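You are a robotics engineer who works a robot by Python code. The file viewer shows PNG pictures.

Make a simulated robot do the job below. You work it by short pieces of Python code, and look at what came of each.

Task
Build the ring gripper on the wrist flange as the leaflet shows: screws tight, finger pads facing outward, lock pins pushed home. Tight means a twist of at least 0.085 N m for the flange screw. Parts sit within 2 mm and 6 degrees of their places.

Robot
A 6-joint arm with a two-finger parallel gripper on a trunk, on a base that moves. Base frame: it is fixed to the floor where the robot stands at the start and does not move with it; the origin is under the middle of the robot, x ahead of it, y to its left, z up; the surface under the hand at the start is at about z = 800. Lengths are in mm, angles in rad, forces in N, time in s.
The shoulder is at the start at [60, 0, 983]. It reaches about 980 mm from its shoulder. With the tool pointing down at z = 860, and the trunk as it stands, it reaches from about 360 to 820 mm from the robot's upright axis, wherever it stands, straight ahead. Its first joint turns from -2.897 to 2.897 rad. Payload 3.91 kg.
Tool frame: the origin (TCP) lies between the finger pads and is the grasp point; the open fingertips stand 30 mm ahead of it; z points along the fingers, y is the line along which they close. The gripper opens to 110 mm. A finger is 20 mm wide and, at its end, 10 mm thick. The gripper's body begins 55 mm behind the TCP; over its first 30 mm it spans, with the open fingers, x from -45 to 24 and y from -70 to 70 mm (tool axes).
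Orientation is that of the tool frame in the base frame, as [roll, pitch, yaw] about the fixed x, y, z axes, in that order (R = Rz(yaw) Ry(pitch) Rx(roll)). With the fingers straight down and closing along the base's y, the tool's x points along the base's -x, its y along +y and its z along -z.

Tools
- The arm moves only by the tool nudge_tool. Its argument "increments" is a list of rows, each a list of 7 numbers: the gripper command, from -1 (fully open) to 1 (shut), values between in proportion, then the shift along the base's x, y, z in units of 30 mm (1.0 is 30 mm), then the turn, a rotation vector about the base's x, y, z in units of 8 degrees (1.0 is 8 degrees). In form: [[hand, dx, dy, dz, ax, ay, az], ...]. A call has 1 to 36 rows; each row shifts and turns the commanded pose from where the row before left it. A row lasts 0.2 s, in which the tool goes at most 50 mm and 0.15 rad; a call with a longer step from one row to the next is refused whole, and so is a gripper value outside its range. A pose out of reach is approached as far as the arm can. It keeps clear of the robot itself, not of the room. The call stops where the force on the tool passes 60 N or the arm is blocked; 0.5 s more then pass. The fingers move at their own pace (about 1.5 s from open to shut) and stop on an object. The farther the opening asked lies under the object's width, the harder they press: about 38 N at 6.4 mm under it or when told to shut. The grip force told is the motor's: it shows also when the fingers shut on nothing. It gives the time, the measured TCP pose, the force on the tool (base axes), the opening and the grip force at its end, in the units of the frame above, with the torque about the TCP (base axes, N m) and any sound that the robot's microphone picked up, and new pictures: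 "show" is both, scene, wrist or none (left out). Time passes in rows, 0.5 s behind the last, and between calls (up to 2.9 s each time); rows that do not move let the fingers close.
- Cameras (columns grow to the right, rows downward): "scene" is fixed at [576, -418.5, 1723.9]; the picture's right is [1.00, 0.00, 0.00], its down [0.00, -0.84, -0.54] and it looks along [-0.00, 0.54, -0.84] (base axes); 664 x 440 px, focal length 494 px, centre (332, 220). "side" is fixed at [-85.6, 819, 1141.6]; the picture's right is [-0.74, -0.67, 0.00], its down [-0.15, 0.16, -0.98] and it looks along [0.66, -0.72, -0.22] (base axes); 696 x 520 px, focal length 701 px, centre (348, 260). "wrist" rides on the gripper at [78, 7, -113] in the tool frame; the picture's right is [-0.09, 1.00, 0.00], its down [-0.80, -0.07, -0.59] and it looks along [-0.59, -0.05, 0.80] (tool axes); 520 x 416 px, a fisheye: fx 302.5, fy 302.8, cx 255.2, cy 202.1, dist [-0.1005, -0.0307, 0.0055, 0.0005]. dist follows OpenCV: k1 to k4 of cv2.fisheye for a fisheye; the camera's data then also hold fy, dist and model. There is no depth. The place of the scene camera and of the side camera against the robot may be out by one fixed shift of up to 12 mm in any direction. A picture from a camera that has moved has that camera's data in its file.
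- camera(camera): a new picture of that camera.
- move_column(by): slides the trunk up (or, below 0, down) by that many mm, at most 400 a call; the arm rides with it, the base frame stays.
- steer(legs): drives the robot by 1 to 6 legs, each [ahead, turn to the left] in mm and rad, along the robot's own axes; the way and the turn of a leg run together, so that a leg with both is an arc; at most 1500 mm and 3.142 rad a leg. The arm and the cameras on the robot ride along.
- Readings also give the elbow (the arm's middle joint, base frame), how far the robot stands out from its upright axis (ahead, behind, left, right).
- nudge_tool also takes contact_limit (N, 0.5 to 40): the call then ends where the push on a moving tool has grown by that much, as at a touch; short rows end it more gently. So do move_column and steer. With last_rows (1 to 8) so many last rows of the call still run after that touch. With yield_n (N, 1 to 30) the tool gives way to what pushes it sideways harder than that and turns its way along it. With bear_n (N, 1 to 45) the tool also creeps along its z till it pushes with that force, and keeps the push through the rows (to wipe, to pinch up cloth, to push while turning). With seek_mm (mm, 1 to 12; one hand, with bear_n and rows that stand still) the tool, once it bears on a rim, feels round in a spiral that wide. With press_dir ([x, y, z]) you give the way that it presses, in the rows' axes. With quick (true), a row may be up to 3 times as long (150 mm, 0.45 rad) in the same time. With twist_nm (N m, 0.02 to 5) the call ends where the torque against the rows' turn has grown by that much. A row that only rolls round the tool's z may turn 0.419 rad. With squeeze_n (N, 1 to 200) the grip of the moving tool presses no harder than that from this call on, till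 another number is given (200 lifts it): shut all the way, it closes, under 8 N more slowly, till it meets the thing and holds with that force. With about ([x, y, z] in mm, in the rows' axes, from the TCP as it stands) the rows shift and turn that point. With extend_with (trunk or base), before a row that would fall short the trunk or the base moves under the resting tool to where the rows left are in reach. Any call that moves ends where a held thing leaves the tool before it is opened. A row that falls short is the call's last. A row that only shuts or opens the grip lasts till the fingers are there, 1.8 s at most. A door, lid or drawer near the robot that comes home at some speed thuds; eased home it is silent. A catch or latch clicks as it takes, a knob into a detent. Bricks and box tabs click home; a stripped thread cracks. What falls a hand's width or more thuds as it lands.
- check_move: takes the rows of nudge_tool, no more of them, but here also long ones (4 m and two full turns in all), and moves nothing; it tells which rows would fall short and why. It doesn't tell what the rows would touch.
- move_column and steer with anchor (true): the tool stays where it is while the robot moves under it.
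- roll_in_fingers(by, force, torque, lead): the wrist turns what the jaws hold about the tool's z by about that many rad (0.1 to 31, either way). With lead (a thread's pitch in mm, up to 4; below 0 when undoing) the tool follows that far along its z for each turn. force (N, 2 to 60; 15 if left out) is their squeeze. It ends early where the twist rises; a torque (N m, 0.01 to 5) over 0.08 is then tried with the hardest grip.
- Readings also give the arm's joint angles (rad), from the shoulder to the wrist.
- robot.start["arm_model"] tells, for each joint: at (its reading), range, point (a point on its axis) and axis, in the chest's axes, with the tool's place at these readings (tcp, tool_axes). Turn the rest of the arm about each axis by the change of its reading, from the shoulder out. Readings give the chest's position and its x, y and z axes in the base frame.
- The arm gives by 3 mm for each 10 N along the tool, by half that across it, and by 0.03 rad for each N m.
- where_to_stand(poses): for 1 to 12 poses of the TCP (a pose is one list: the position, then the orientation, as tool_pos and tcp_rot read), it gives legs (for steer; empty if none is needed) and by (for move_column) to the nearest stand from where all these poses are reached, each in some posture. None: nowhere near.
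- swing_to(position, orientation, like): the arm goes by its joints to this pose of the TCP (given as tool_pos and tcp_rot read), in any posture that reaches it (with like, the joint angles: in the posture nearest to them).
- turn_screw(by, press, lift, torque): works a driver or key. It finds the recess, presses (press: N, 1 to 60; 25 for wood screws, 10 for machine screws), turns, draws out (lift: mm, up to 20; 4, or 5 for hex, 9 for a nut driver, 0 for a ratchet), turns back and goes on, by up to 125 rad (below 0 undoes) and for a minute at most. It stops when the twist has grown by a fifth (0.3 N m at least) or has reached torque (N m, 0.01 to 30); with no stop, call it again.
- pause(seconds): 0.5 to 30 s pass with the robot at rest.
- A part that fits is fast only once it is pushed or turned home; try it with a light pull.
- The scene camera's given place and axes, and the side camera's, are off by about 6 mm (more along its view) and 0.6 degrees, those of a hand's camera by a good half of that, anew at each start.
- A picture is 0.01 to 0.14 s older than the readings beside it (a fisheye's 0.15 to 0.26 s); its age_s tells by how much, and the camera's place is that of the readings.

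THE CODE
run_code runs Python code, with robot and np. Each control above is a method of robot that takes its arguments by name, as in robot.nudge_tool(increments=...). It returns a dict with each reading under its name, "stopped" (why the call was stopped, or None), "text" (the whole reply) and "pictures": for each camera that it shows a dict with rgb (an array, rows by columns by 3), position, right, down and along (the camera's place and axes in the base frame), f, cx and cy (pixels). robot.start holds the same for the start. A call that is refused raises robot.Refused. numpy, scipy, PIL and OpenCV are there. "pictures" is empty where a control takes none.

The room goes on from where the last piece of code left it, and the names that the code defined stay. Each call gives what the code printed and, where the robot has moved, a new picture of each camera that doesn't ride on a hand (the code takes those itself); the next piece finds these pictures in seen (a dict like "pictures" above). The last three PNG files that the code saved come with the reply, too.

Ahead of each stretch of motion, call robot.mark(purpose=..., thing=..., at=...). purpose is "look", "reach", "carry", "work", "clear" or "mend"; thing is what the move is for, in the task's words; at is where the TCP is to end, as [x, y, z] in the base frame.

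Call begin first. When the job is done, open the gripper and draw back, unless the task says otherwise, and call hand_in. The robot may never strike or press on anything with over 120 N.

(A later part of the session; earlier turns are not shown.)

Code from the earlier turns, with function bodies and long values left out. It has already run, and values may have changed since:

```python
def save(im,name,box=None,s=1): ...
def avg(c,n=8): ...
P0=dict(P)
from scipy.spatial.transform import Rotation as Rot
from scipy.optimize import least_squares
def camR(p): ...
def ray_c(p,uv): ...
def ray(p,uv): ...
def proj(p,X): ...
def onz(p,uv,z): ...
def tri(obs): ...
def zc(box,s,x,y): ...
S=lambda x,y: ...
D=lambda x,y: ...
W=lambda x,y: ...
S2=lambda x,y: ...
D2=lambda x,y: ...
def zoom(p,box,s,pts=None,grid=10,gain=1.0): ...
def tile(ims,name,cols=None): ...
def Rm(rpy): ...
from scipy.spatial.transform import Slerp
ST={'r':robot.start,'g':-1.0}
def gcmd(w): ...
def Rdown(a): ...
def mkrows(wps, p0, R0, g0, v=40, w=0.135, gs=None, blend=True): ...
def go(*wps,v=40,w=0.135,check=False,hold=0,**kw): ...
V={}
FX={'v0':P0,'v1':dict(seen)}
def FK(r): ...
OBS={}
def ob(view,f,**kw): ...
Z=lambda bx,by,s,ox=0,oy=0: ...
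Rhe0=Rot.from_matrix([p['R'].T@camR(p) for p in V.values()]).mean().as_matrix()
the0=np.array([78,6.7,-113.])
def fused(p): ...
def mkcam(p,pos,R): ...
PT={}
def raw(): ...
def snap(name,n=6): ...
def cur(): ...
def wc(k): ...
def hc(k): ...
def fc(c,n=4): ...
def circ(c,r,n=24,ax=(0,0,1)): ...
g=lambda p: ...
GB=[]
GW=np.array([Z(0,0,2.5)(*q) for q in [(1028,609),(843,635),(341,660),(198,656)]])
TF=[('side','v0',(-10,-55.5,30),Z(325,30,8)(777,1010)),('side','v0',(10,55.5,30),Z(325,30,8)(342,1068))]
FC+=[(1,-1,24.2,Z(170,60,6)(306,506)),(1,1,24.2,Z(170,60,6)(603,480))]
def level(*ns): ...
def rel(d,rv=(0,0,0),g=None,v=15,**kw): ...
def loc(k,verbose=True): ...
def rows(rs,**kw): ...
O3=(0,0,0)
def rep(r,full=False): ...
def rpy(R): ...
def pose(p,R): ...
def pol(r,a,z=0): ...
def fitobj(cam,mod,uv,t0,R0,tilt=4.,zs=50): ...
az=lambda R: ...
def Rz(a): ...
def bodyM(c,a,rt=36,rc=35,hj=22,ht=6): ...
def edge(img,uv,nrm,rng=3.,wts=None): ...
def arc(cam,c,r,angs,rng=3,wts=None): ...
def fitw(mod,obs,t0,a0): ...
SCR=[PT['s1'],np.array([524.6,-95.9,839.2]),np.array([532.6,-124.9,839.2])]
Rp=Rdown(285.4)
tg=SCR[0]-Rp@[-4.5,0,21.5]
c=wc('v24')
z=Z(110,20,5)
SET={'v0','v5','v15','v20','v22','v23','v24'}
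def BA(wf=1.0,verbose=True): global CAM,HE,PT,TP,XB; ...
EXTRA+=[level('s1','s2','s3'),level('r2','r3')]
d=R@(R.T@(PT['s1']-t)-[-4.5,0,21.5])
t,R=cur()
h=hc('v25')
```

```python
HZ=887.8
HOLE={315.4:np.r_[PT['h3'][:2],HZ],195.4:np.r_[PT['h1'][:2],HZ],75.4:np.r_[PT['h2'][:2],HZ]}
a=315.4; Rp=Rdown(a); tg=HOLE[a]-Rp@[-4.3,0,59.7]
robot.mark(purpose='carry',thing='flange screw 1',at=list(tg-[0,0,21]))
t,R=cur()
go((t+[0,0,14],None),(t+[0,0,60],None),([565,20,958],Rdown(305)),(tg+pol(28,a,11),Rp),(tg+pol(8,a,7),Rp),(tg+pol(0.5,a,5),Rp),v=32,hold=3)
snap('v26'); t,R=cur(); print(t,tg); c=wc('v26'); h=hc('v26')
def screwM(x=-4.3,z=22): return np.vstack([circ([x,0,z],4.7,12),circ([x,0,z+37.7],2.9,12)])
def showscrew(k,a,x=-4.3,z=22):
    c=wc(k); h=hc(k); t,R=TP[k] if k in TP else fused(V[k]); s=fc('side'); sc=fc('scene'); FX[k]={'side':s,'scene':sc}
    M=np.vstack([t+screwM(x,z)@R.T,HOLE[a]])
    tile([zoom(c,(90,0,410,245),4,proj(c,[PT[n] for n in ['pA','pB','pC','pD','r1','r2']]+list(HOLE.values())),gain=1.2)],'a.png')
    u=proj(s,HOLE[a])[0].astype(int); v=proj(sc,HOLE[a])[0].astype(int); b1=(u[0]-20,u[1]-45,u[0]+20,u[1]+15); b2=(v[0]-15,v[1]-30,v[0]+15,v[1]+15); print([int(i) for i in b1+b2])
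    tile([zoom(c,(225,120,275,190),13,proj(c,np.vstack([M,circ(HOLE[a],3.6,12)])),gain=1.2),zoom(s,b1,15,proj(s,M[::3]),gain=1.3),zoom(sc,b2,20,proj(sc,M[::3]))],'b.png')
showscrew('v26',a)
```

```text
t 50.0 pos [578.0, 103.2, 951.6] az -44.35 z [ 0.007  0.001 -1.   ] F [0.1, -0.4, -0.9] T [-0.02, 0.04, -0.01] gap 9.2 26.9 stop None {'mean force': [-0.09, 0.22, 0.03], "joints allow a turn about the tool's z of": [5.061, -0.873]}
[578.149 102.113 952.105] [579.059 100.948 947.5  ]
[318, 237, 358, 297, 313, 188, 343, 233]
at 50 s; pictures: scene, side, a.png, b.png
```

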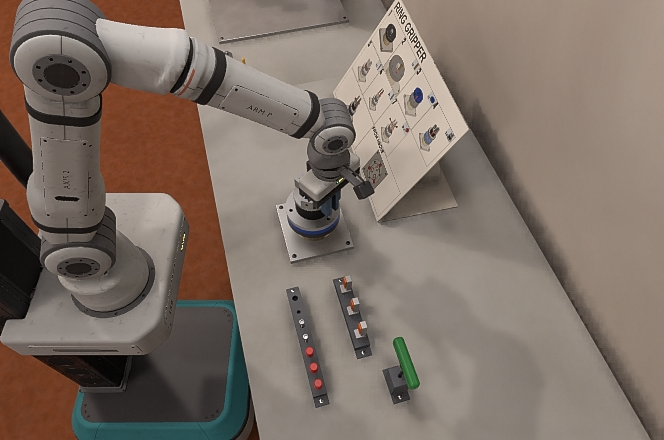

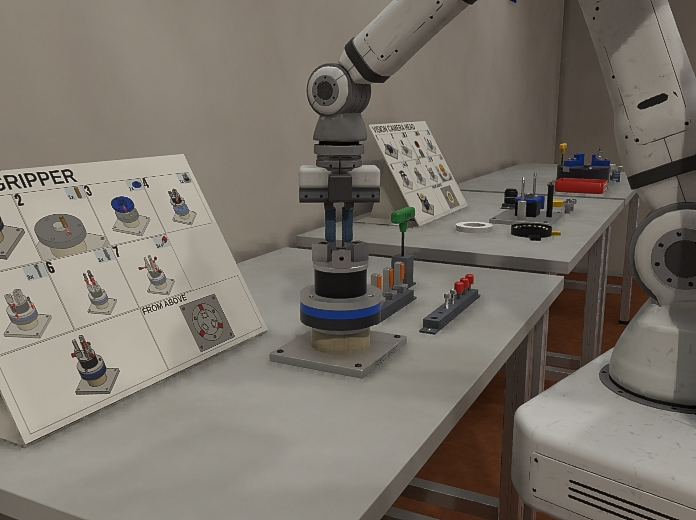

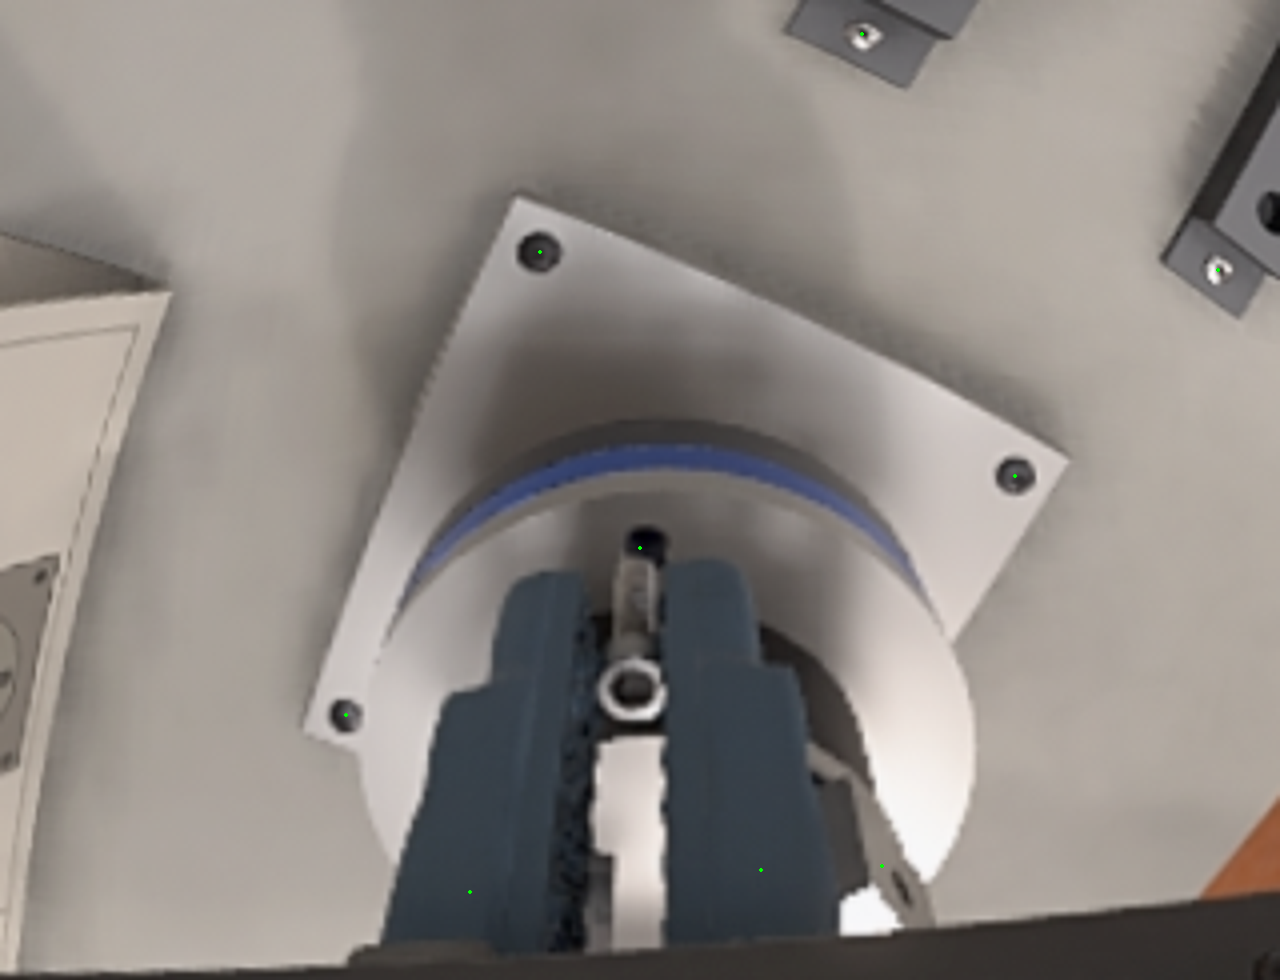

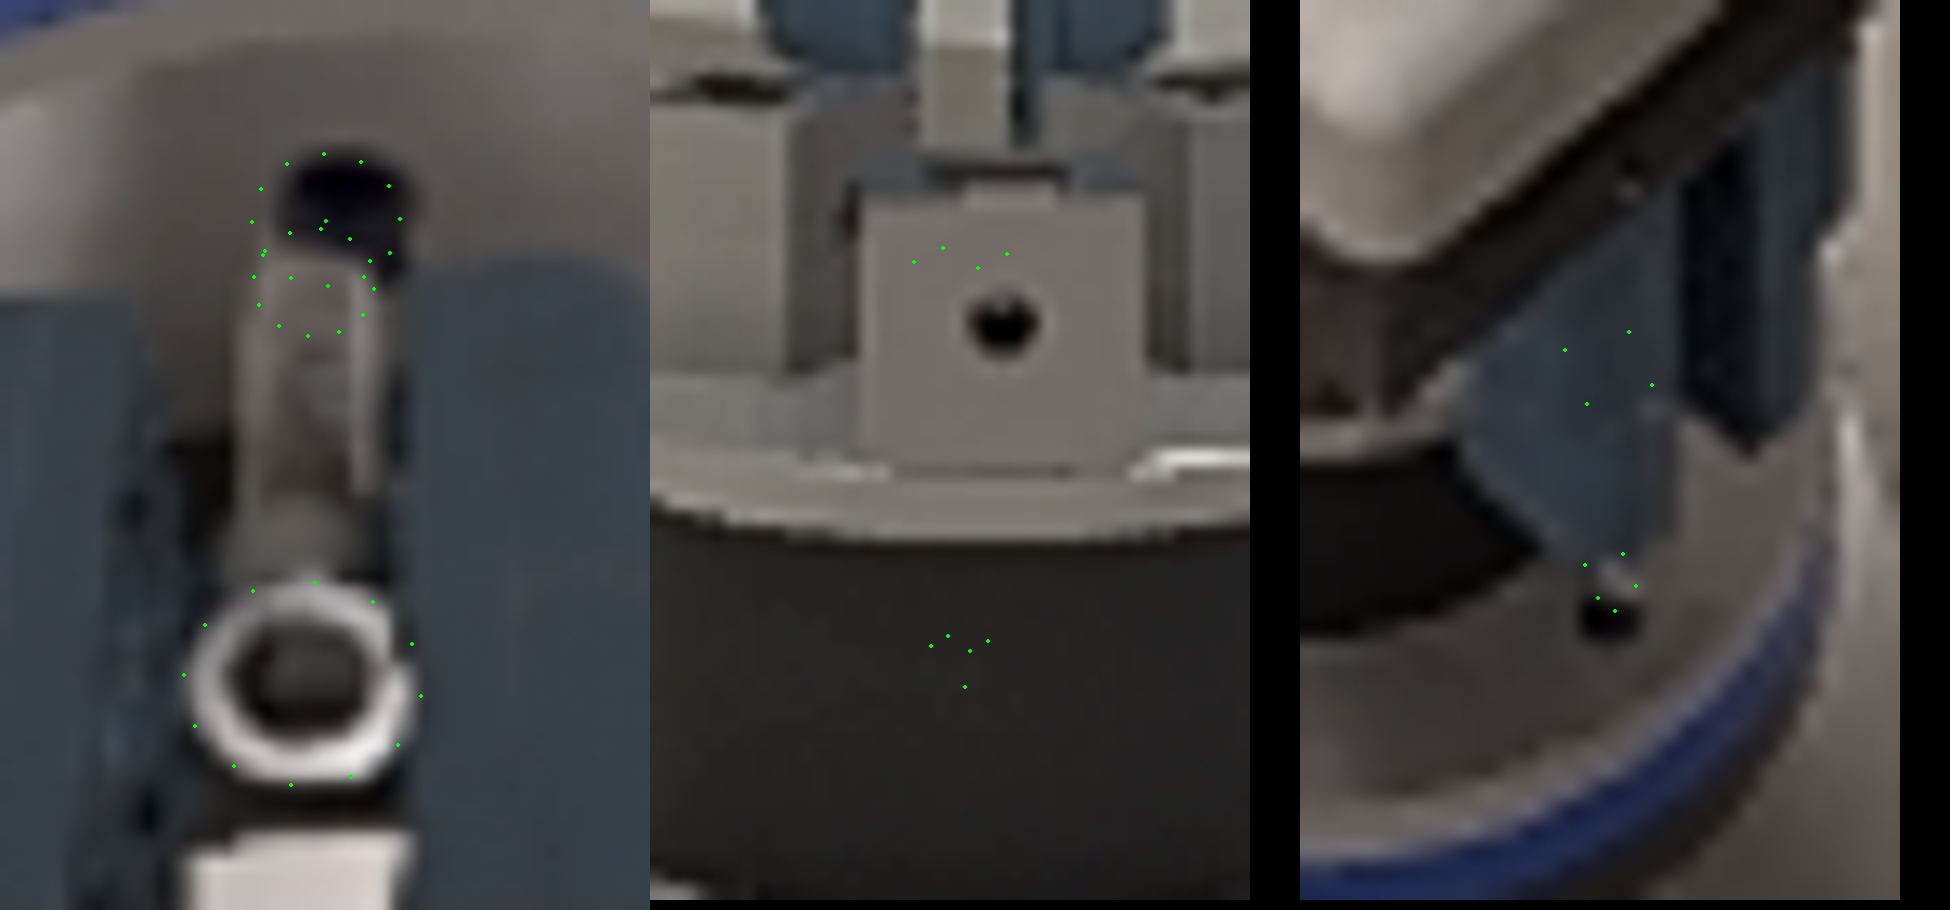

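```python
ob('v26',Z(90,0,4),pD=(539,252),pC=(1015,475),pB=(345,715),r2=(863,37),r1=(1219,270)); SET.add('v26')
t,R=fused(V['v26']); c=wc('v26'); zz=Z(225,120,13)
hb=onz(c,zz(344,217),HZ); print(hb,hb-HOLE[a],R.T@(hb-t))
aim=hb*.7+HOLE[a]*.3; d=aim-(t+R@[-4.6,0,59]); print(d)
rows([(1,(d[0],d[1],-1))]+[(1,(0,0,-2))]*4+[(1,(0,0,-2.5))]*10,contact_limit=4)
snap('v27'); t,R=cur(); print(t,'tip depth',HZ-(t[2]-59.7))
showscrew('v27',a)
```

```text
[575.455 103.247 887.8  ] [-0.543 -0.721  0.   ] [-2.984  1.524 64.284]
[ 0.294 -1.992 -5.288]
t 53.8 pos [580.5, 100.0, 918.2] az -44.35 z [ 0.007  0.001 -1.   ] F [0.6, 0.1, 1.0] T [0.0, 0.02, 0.0] gap 8.5 27.5 stop stopped in row 15: the force on the tool changed by as much as was asked; the commanded pose now lies on the row's line, as far along as the tool got {"joints allow a turn about the tool's z of": [5.061, -0.873]}
[580.4    99.787 918.828] tip depth 28.671967298385084
[318, 237, 358, 297, 313, 188, 343, 233]
at 54 s; pictures: scene, side, a.png, b.png
```

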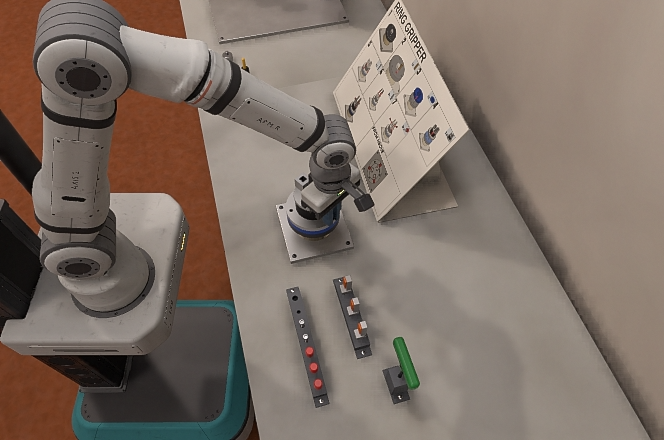

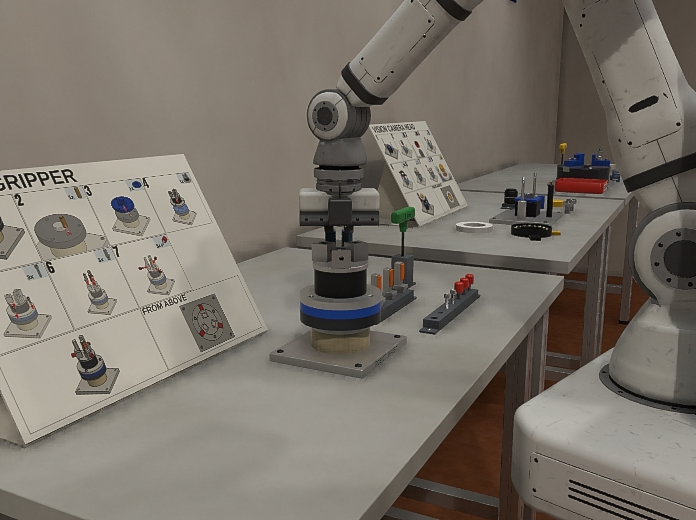

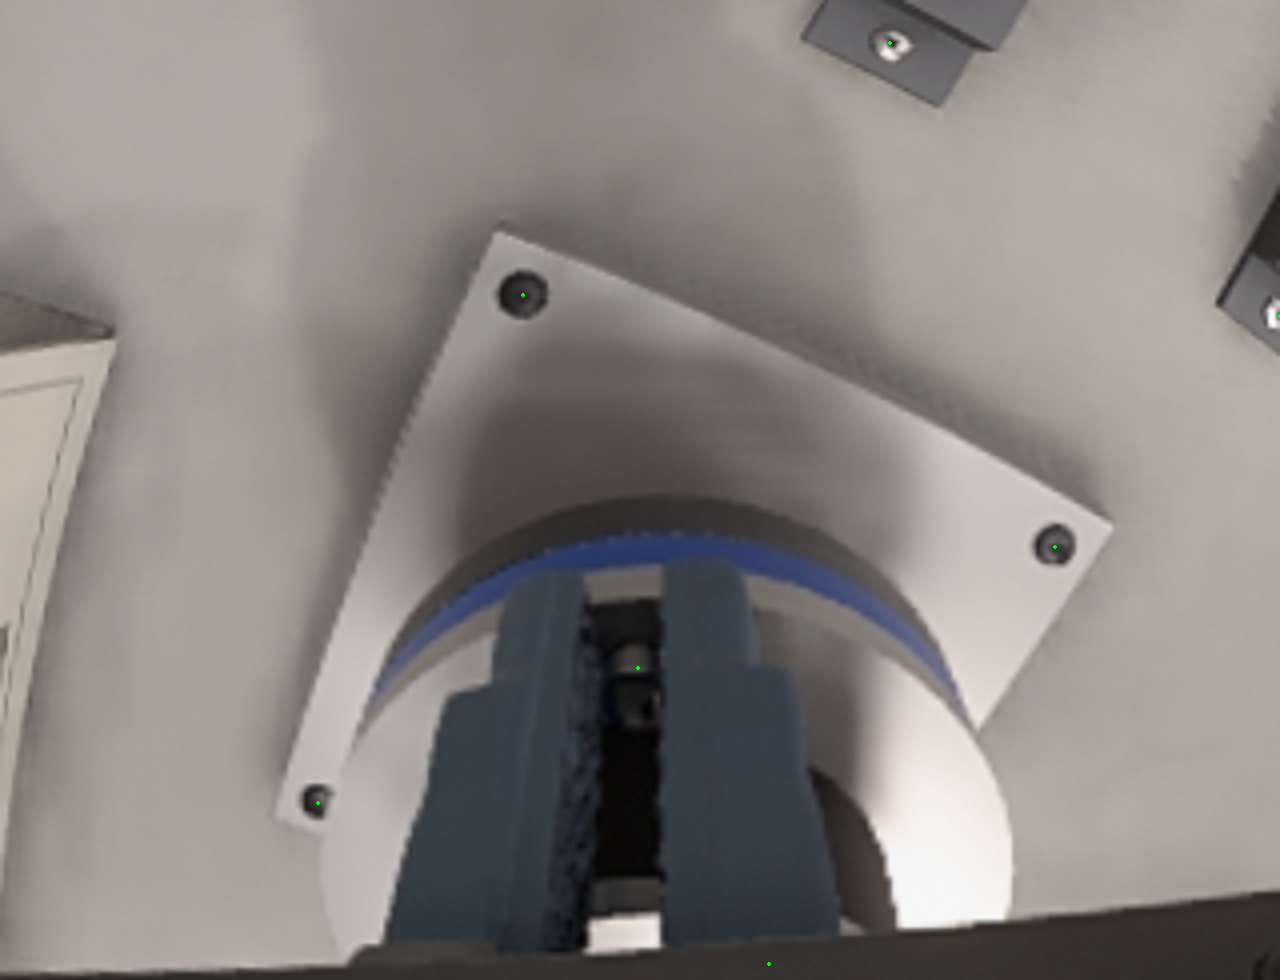

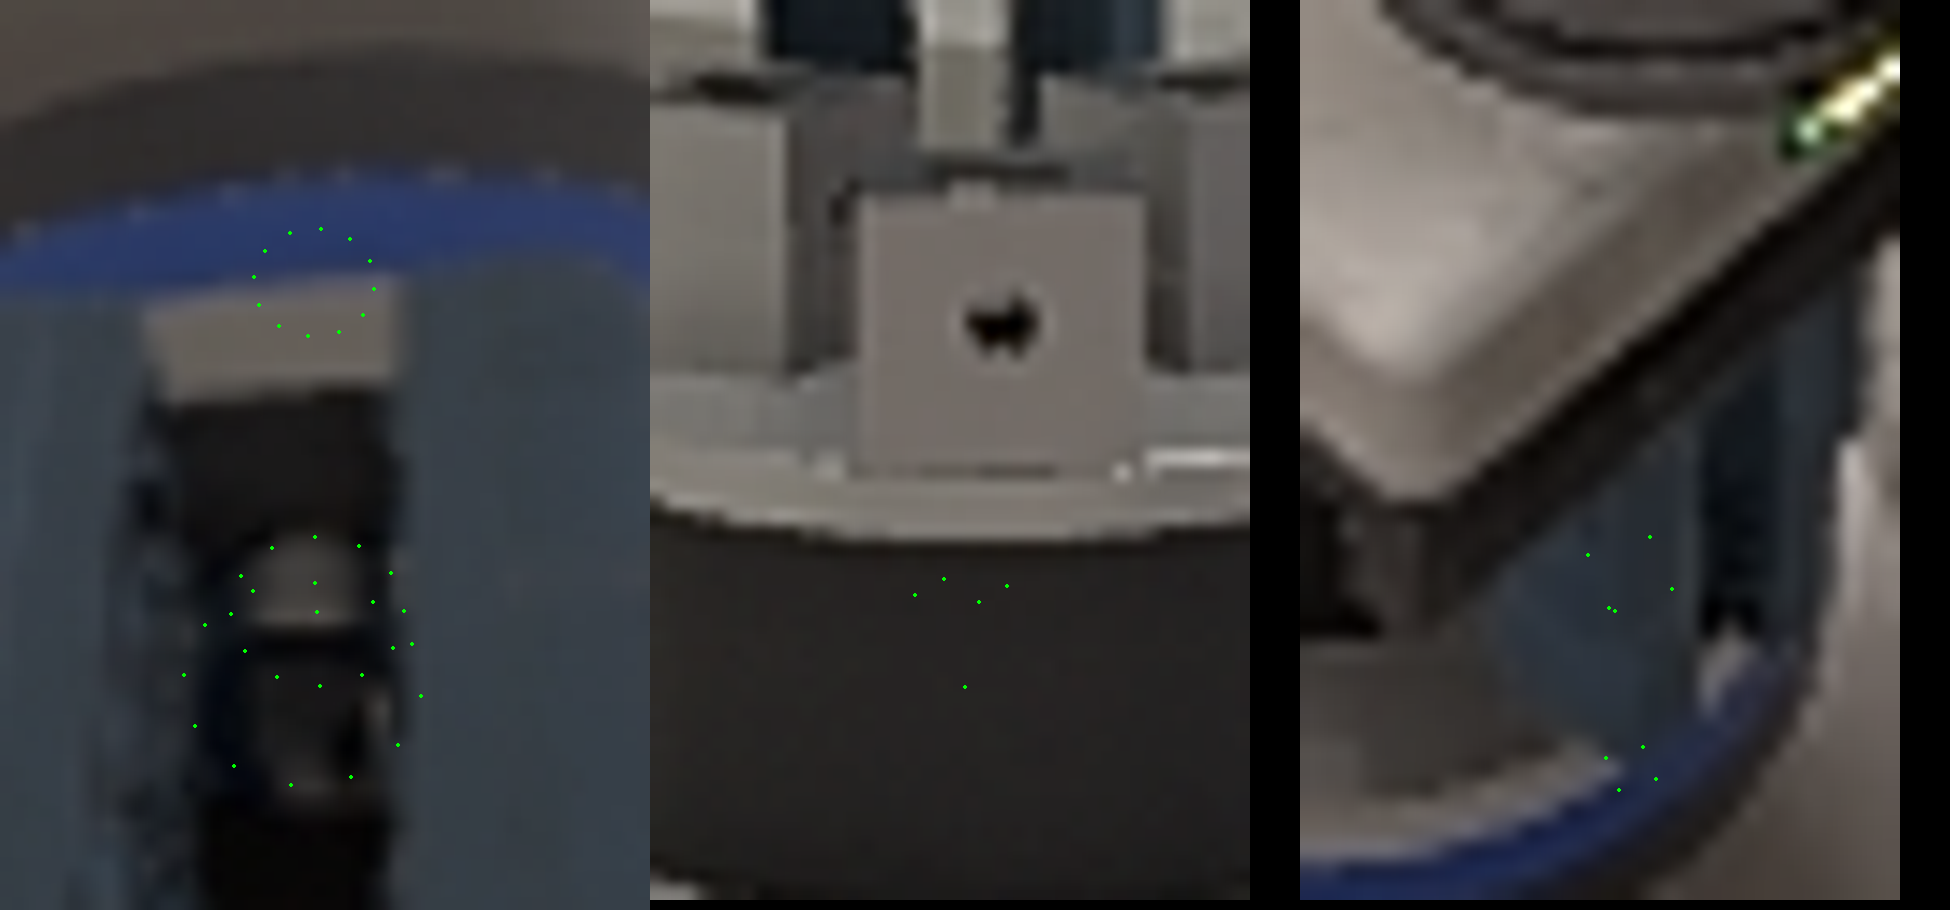

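```python
snap('v27',16); c=wc('v27')
ims=[zoom(c,(225,140,275,195),14,None,gain=2.5)]
ims.append(zoom(c,(225,140,275,195),14,proj(c,np.vstack([circ(HOLE[a]+[0,0,10],4.6,16)])),gain=2.5))
tile(ims,'b.png')
print(R.T@(HOLE[a]-t))
```

```text
[-6.175  0.304 31.006]
at 54 s; pictures: b.png
```

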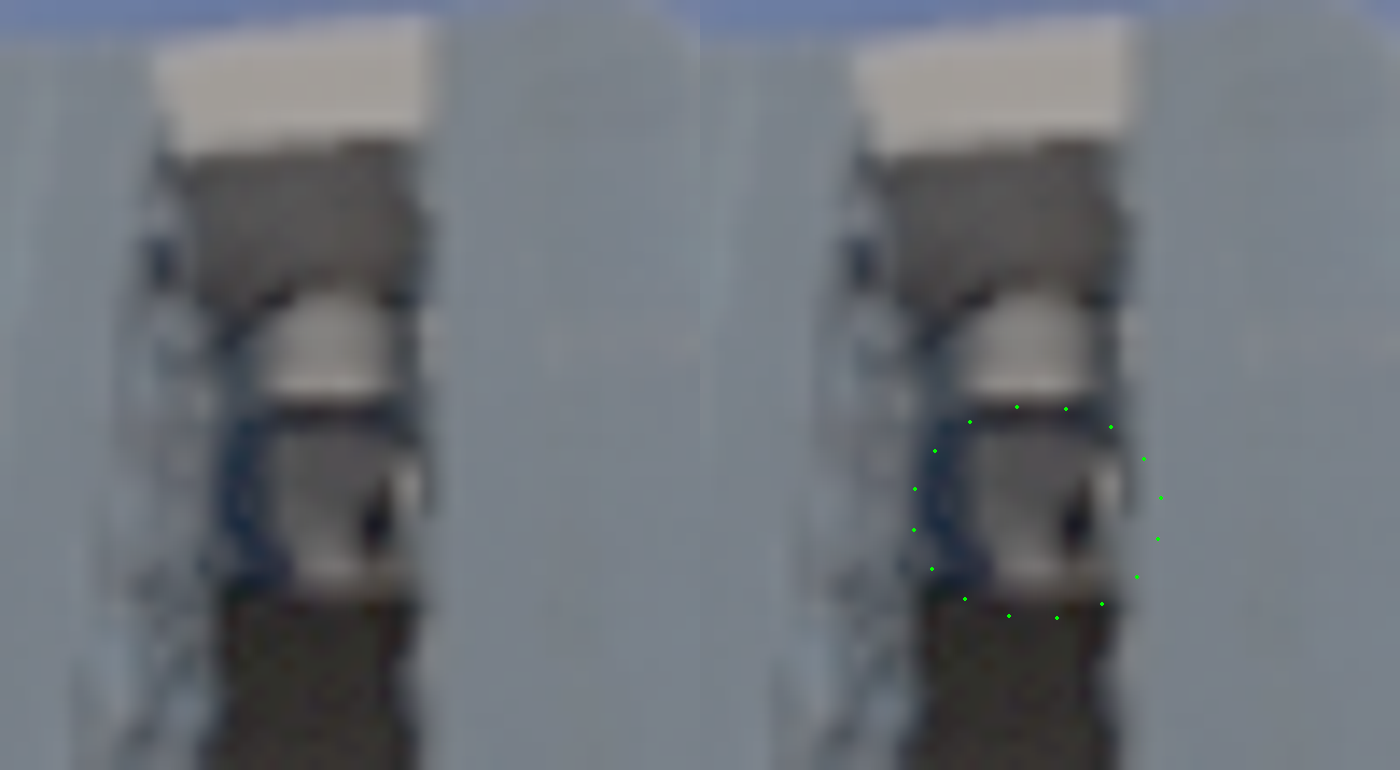

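```python
robot.mark(purpose='clear',thing='flange screw 1',at=[590,88,950])
rows([(gcmd(17),O3)])
t,R=cur()
go((t+pol(2,a,14),None,gcmd(17)),(t+pol(14,a,30),None,gcmd(22)),v=25,hold=2)
snap('v28')
Rp=Rdown(285.4); tg=PT['s2']-Rp@[-4.5,0,23]
robot.mark(purpose='reach',thing='flange screw 2',at=list(tg))
go(([548,-30,925],Rdown(295)),(tg+[0,5,30],Rp),(tg+[0,0,13],Rp),hold=3)
snap('v29'); t,R=cur(); print(t,tg); c=wc('v29')
tile([zoom(c,(200,60,300,220),6,proj(c,[PT['s2'],PT['s3']]),gain=1.3),zoom(wc('v28'),(215,110,295,210),10,proj(wc('v28'),[HOLE[a]+[0,0,9.5]]),gain=1.3)],'a.png')
sc=fc('scene'); tile([zoom(sc,(275,165,355,250),11,proj(sc,[HOLE[a]+[0,0,9.5],HOLE[195.4]]))],'b.png')
```

```text
t 54.3 pos [580.6, 100.0, 918.0] az -44.35 z [ 0.007  0.001 -1.   ] F [0.4, -0.5, 0.9] T [0.03, 0.01, -0.02] gap 17.5 0.1 stop None {'mean force': [-0.02, -0.25, 0.43], "joints allow a turn about the tool's z of": [5.061, -0.873]}
t 55.4 pos [589.8, 91.0, 949.9] az -44.52 z [ 0.006  0.    -1.   ] F [0.5, 0.2, 0.6] T [-0.04, -0.02, 0.0] gap 21.2 0.1 stop None {'mean force': [0.03, -0.15, 0.0], "joints allow a turn about the tool's z of": [5.061, -0.698]}
t 57.5 pos [524.3, -104.0, 875.9] az -74.71 z [-0.006  0.004 -1.   ] F [-0.2, -0.3, -0.8] T [0.0, -0.01, 0.01] gap 21.2 0.0 stop None {'mean force': [-0.29, -0.32, 0.17], "joints allow a turn about the tool's z of": [5.061, -0.873]}
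[ 525.301 -103.895  875.447] [ 525.892 -100.891  861.933]
at 58 s; pictures: scene, side, a.png, b.png
```

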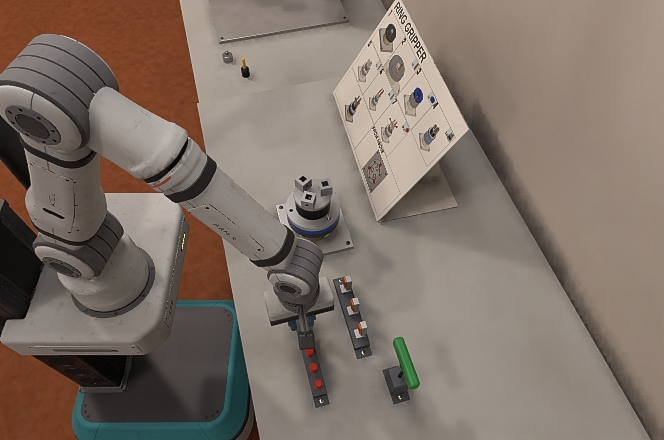

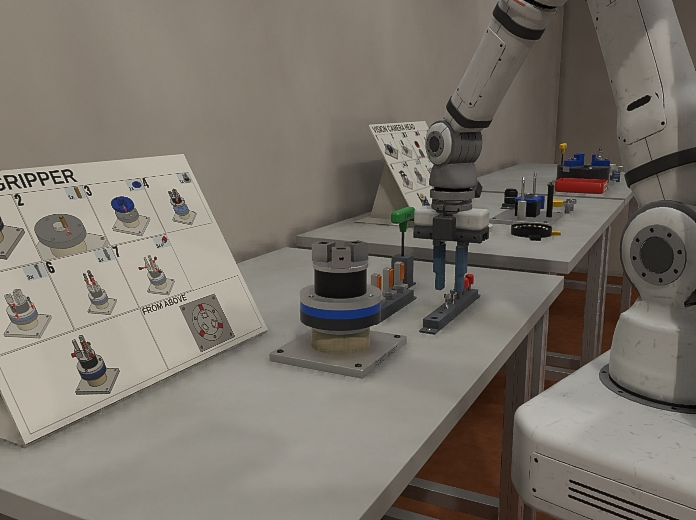

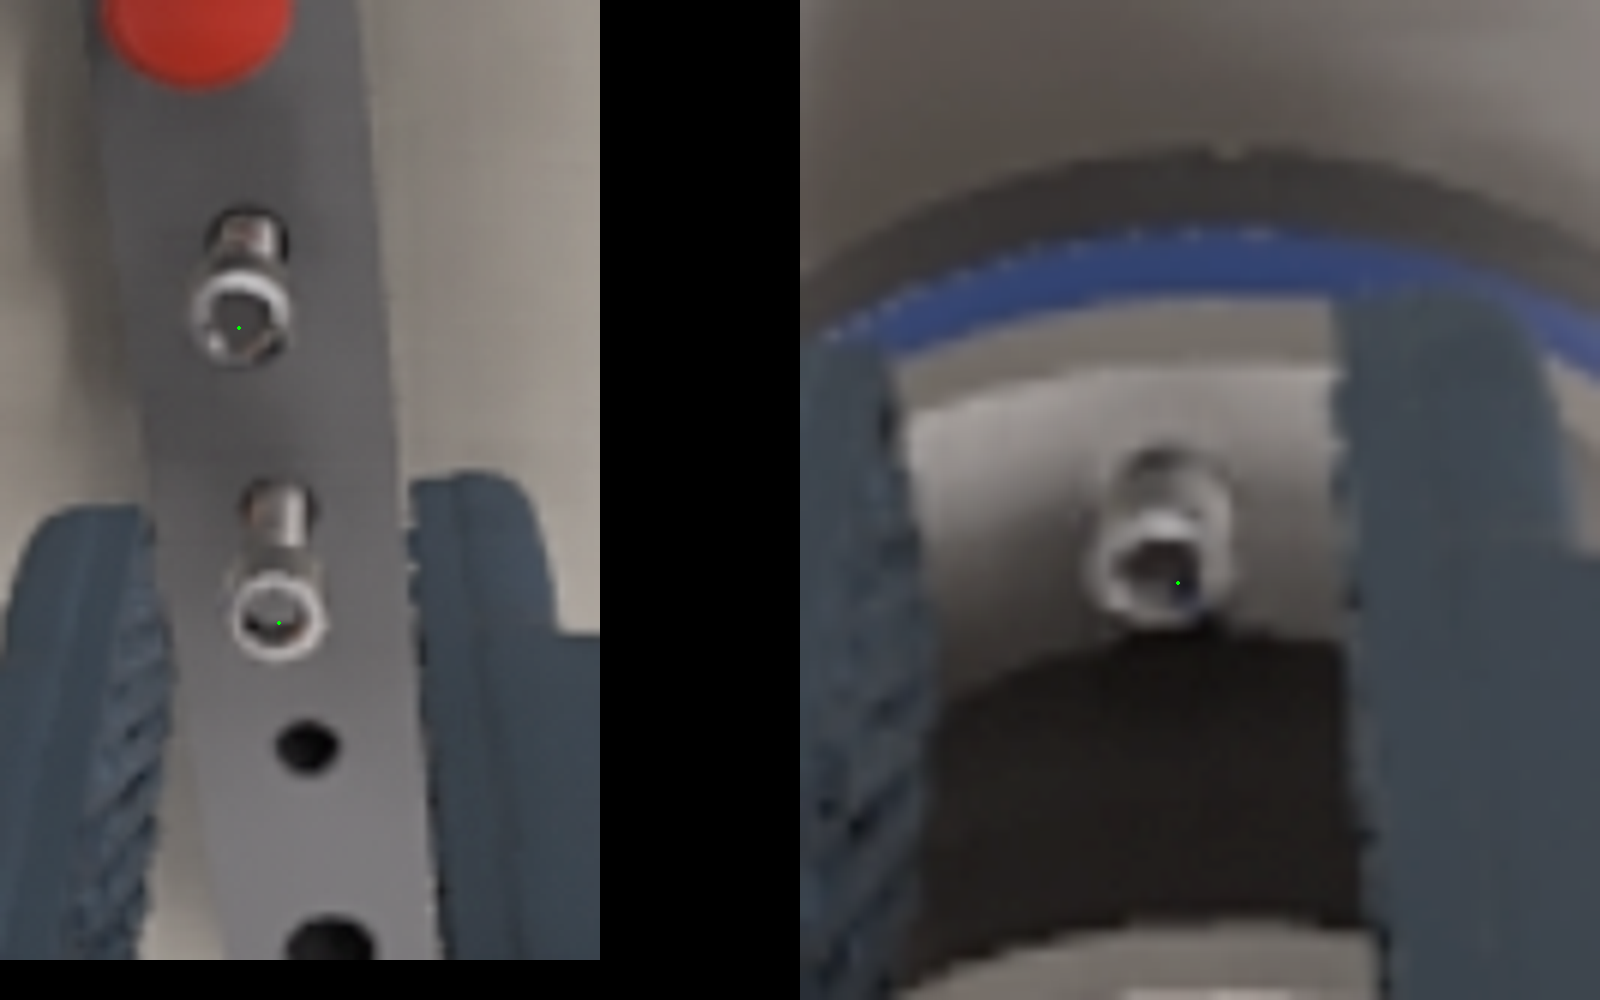

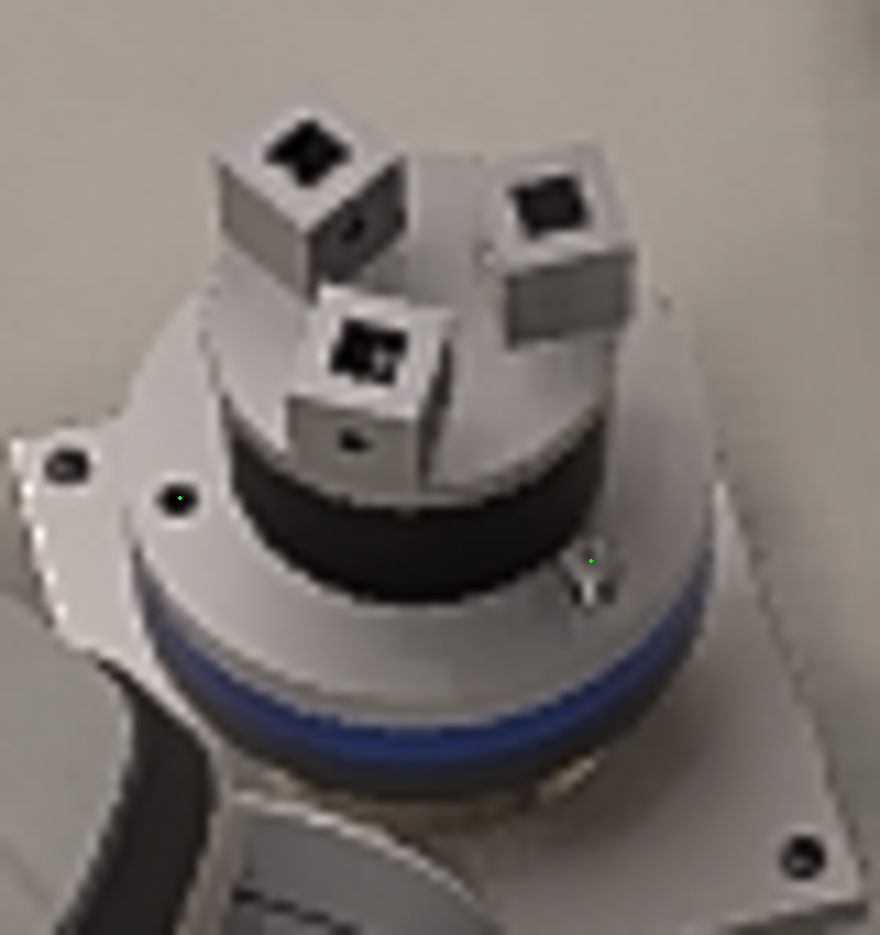

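```python
CMD={'t':np.array([525.7,-102.2,875.0]),'R':Rdown(285.4)}
LOG=[]
def send(rr,**kw):
    r=robot.nudge_tool(increments=rr,**kw); ST['g']=rr[-1][0]; rep(r)
    n=len(rr)
    if r['stopped']:
        import re
        m=re.search(r'row (\d+)',r['stopped']); n=int(m.group(1)) if m else n
    for q in rr[:n]:
        CMD['t']=CMD['t']+30*np.array(q[1:4]); CMD['R']=Rot.from_rotvec(np.radians(8*np.array(q[4:7]))).as_matrix()@CMD['R']
    t,R=cur()
    if r['stopped']:
        u=np.array(rr[n-1][1:4])
        if np.linalg.norm(u)>0: u=u/np.linalg.norm(u); CMD['t']=CMD['t']+u*(u@(t-CMD['t']))
    e=t-CMD['t']; er=Rot.from_matrix(R@CMD['R'].T).as_rotvec()*1000
    print('   fused',t.round(2),'- cmd',e.round(2),er.round(1)); LOG.append((r['time_s'],e,er))
    return r
def rows(rs,**kw):
    return send([[float(r[0])]+[float(x)/30 for x in r[1]]+([float(x)/8 for x in r[2]] if len(r)>2 else [0,0,0]) for r in rs],**kw)
def go(*wps,v=40,w=0.135,check=False,hold=0,pre=None,**kw):
    rr=mkrows(wps,CMD['t'],CMD['R'],ST['g'] if pre is None else pre,v,w)
    if pre is not None: rr=[[pre,0,0,0,0,0,0]]+rr
    rr+= [[rr[-1][0],0,0,0,0,0,0]]*hold
    if check:
        print(len(rr),robot.check_move(increments=rr[:36])['text']); return
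    for i in range(0,len(rr),36):
        r=send(rr[i:i+36],**kw)
        if r['stopped']: break
    return r
p=onz(c,Z(200,60,6)(277,617),838.9); print(p,PT['s2'])
tg=p-Rp@[-4.5,0,23]; d=tg-CMD['t']; print(tg,d)
rows([(gcmd(17),(d[0],d[1],d[2]*.6)),(gcmd(17),(0,0,d[2]*.4)),(gcmd(17),O3),(1,O3)],squeeze_n=28)
snap('v30'); h=hc('v30')
tile([zoom(h,(200,100,300,220),8,proj(h,circ([-4.5,0,23],4.7,12)),gain=1.3)],'a.png')
```

```text
[524.955 -97.158 838.9  ] [524.697 -96.553 838.933]
[ 526.15  -101.496  861.9  ] [  0.45    0.704 -13.1  ]
t 59.2 pos [526.6, -101.9, 863.2] az -74.66 z [ 0.     0.002 -1.   ] F [0.6, -0.2, 0.5] T [-0.02, 0.01, 0.0] gap 8.8 25.8 stop None {'mean force': [-0.07, -0.06, 0.28], "joints allow a turn about the tool's z of": [5.061, -0.873]}
   fused [ 526.56 -101.36  862.54] - cmd [0.41 0.13 0.64] [ 2.  -0.4 -1.3]
at 59 s; pictures: scene, side, a.png
```

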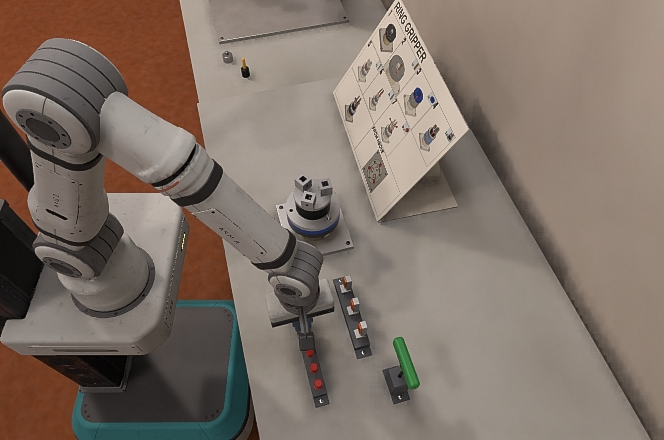

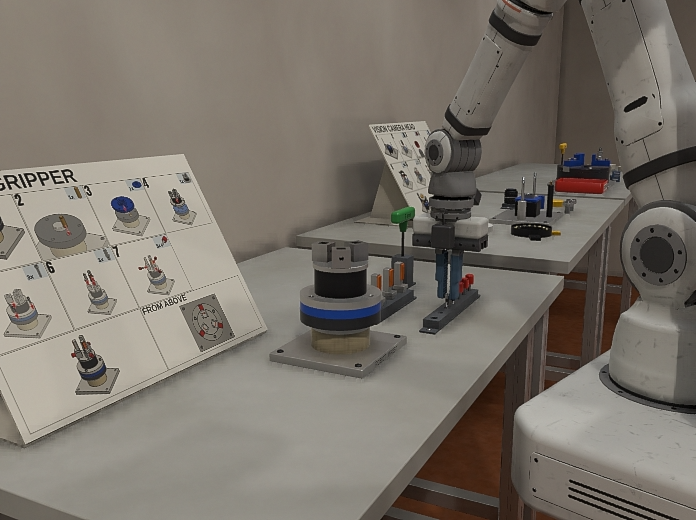

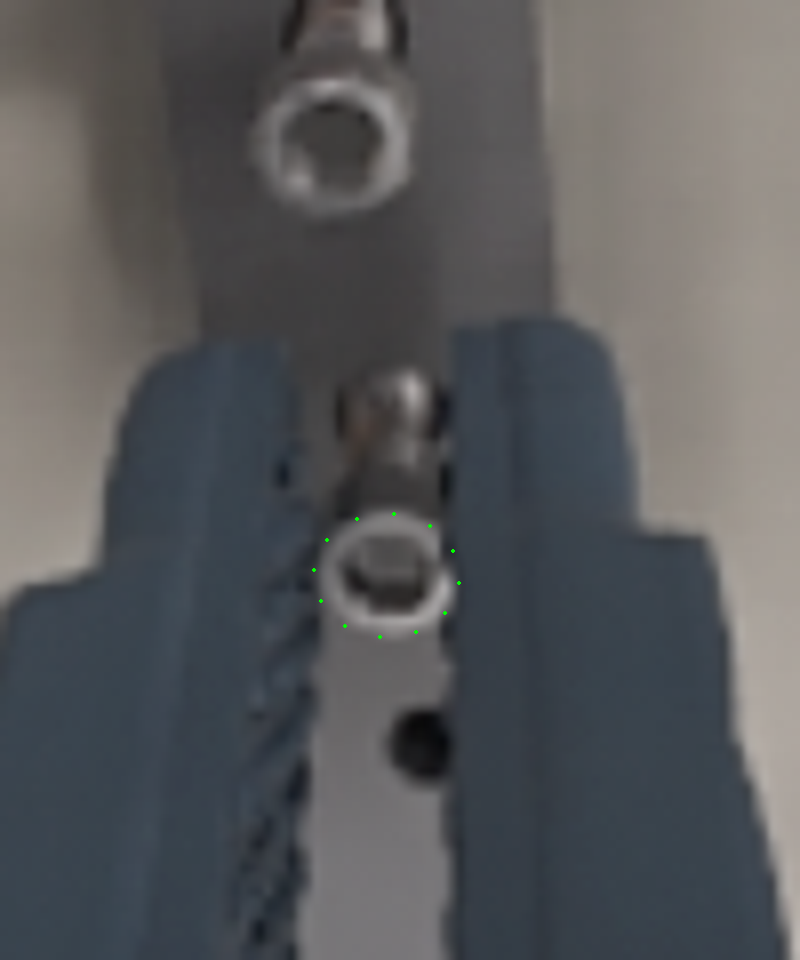

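```python
def mkrows(wps,p0,R0,g0,v=40,w=0.135):
    ps=[p0]+[np.array(q[0],float) for q in wps]; Rs=[R0]
    for q in wps: Rs.append(q[1] if q[1] is not None else Rs[-1])
    G=[]; g_=g0
    for q in wps:
        if len(q)>2 and q[2] is not None: g_=q[2]
        G.append(g_)
    L=[max(np.linalg.norm(ps[i+1]-ps[i])/v,np.linalg.norm(Rot.from_matrix(Rs[i+1]@Rs[i].T).as_rotvec())/w,1e-3) for i in range(len(wps))]
    cum=np.r_[0,np.cumsum(L)]; tot=cum[-1]
    if tot<0.25: sp=np.array([1.])
    elif tot<0.8: sp=np.array([1.,.6])
    elif tot<1.6: sp=np.array([.7,1.,.6,.25])
    else:
        n=int(np.ceil(tot-1.55)); sp=np.r_[0.5,np.ones(n),0.62,0.31,0.12]
    s=np.cumsum(sp)/sp.sum()*tot; s[-1]=tot; s=np.minimum(s,tot)
    sl=Slerp(cum,Rot.from_matrix(np.array(Rs))); ps=np.array(ps)
    out=[];pp=p0;Rq=R0
    for t in s:
        p=np.array([np.interp(t,cum,ps[:,k]) for k in range(3)]); R=sl(t).as_matrix()
        i=min(np.searchsorted(cum,t-1e-9)-1,len(G)-1)
        out.append([G[max(i,0)]]+list((p-pp)/30)+list(Rot.from_matrix(R@Rq.T).as_rotvec()/np.radians(8)))
        pp,Rq=p,R
    return [[float(x) for x in r] for r in out]
CMD['t']=CMD['t']+[.3,.1,.3]
a=195.4; Rp=Rdown(a); tg=HOLE[a]-Rp@[-4.7,0,60.5]
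robot.mark(purpose='carry',thing='flange screw 2',at=list(tg-[0,0,28]))
t=CMD['t']
wp=[(t+[0,0,14],None),(t+[0,0,50],None),([478,50,962],Rdown(215)),(tg+pol(22,a,11),Rp),(tg+pol(7,a,7),Rp),(tg+pol(0,a,5),Rp)]
go(*wp,v=32,hold=2,check=True)
go(*wp,v=32,hold=2)
snap('v31'); print(tg); showscrew('v31',a,-4.7,23.2)
```

```text
19 every row is in reach
t 63.1 pos [493.6, 122.4, 953.5] az -164.67 z [ 0.003  0.    -1.   ] F [-0.4, 0.4, 0.1] T [0.0, 0.01, 0.01] gap 8.8 25.9 stop None {'mean force': [0.3, -0.35, -0.06], "joints allow a turn about the tool's z of": [2.967, -2.967]}
   fused [493.42 122.52 954.22] - cmd [-1.52 -0.05  0.92] [ 0.4 -3.1 -1.9]
[494.945 122.562 948.3  ]
[350, 249, 390, 309, 275, 179, 305, 224]
at 63 s; pictures: scene, side, a.png, b.png
```

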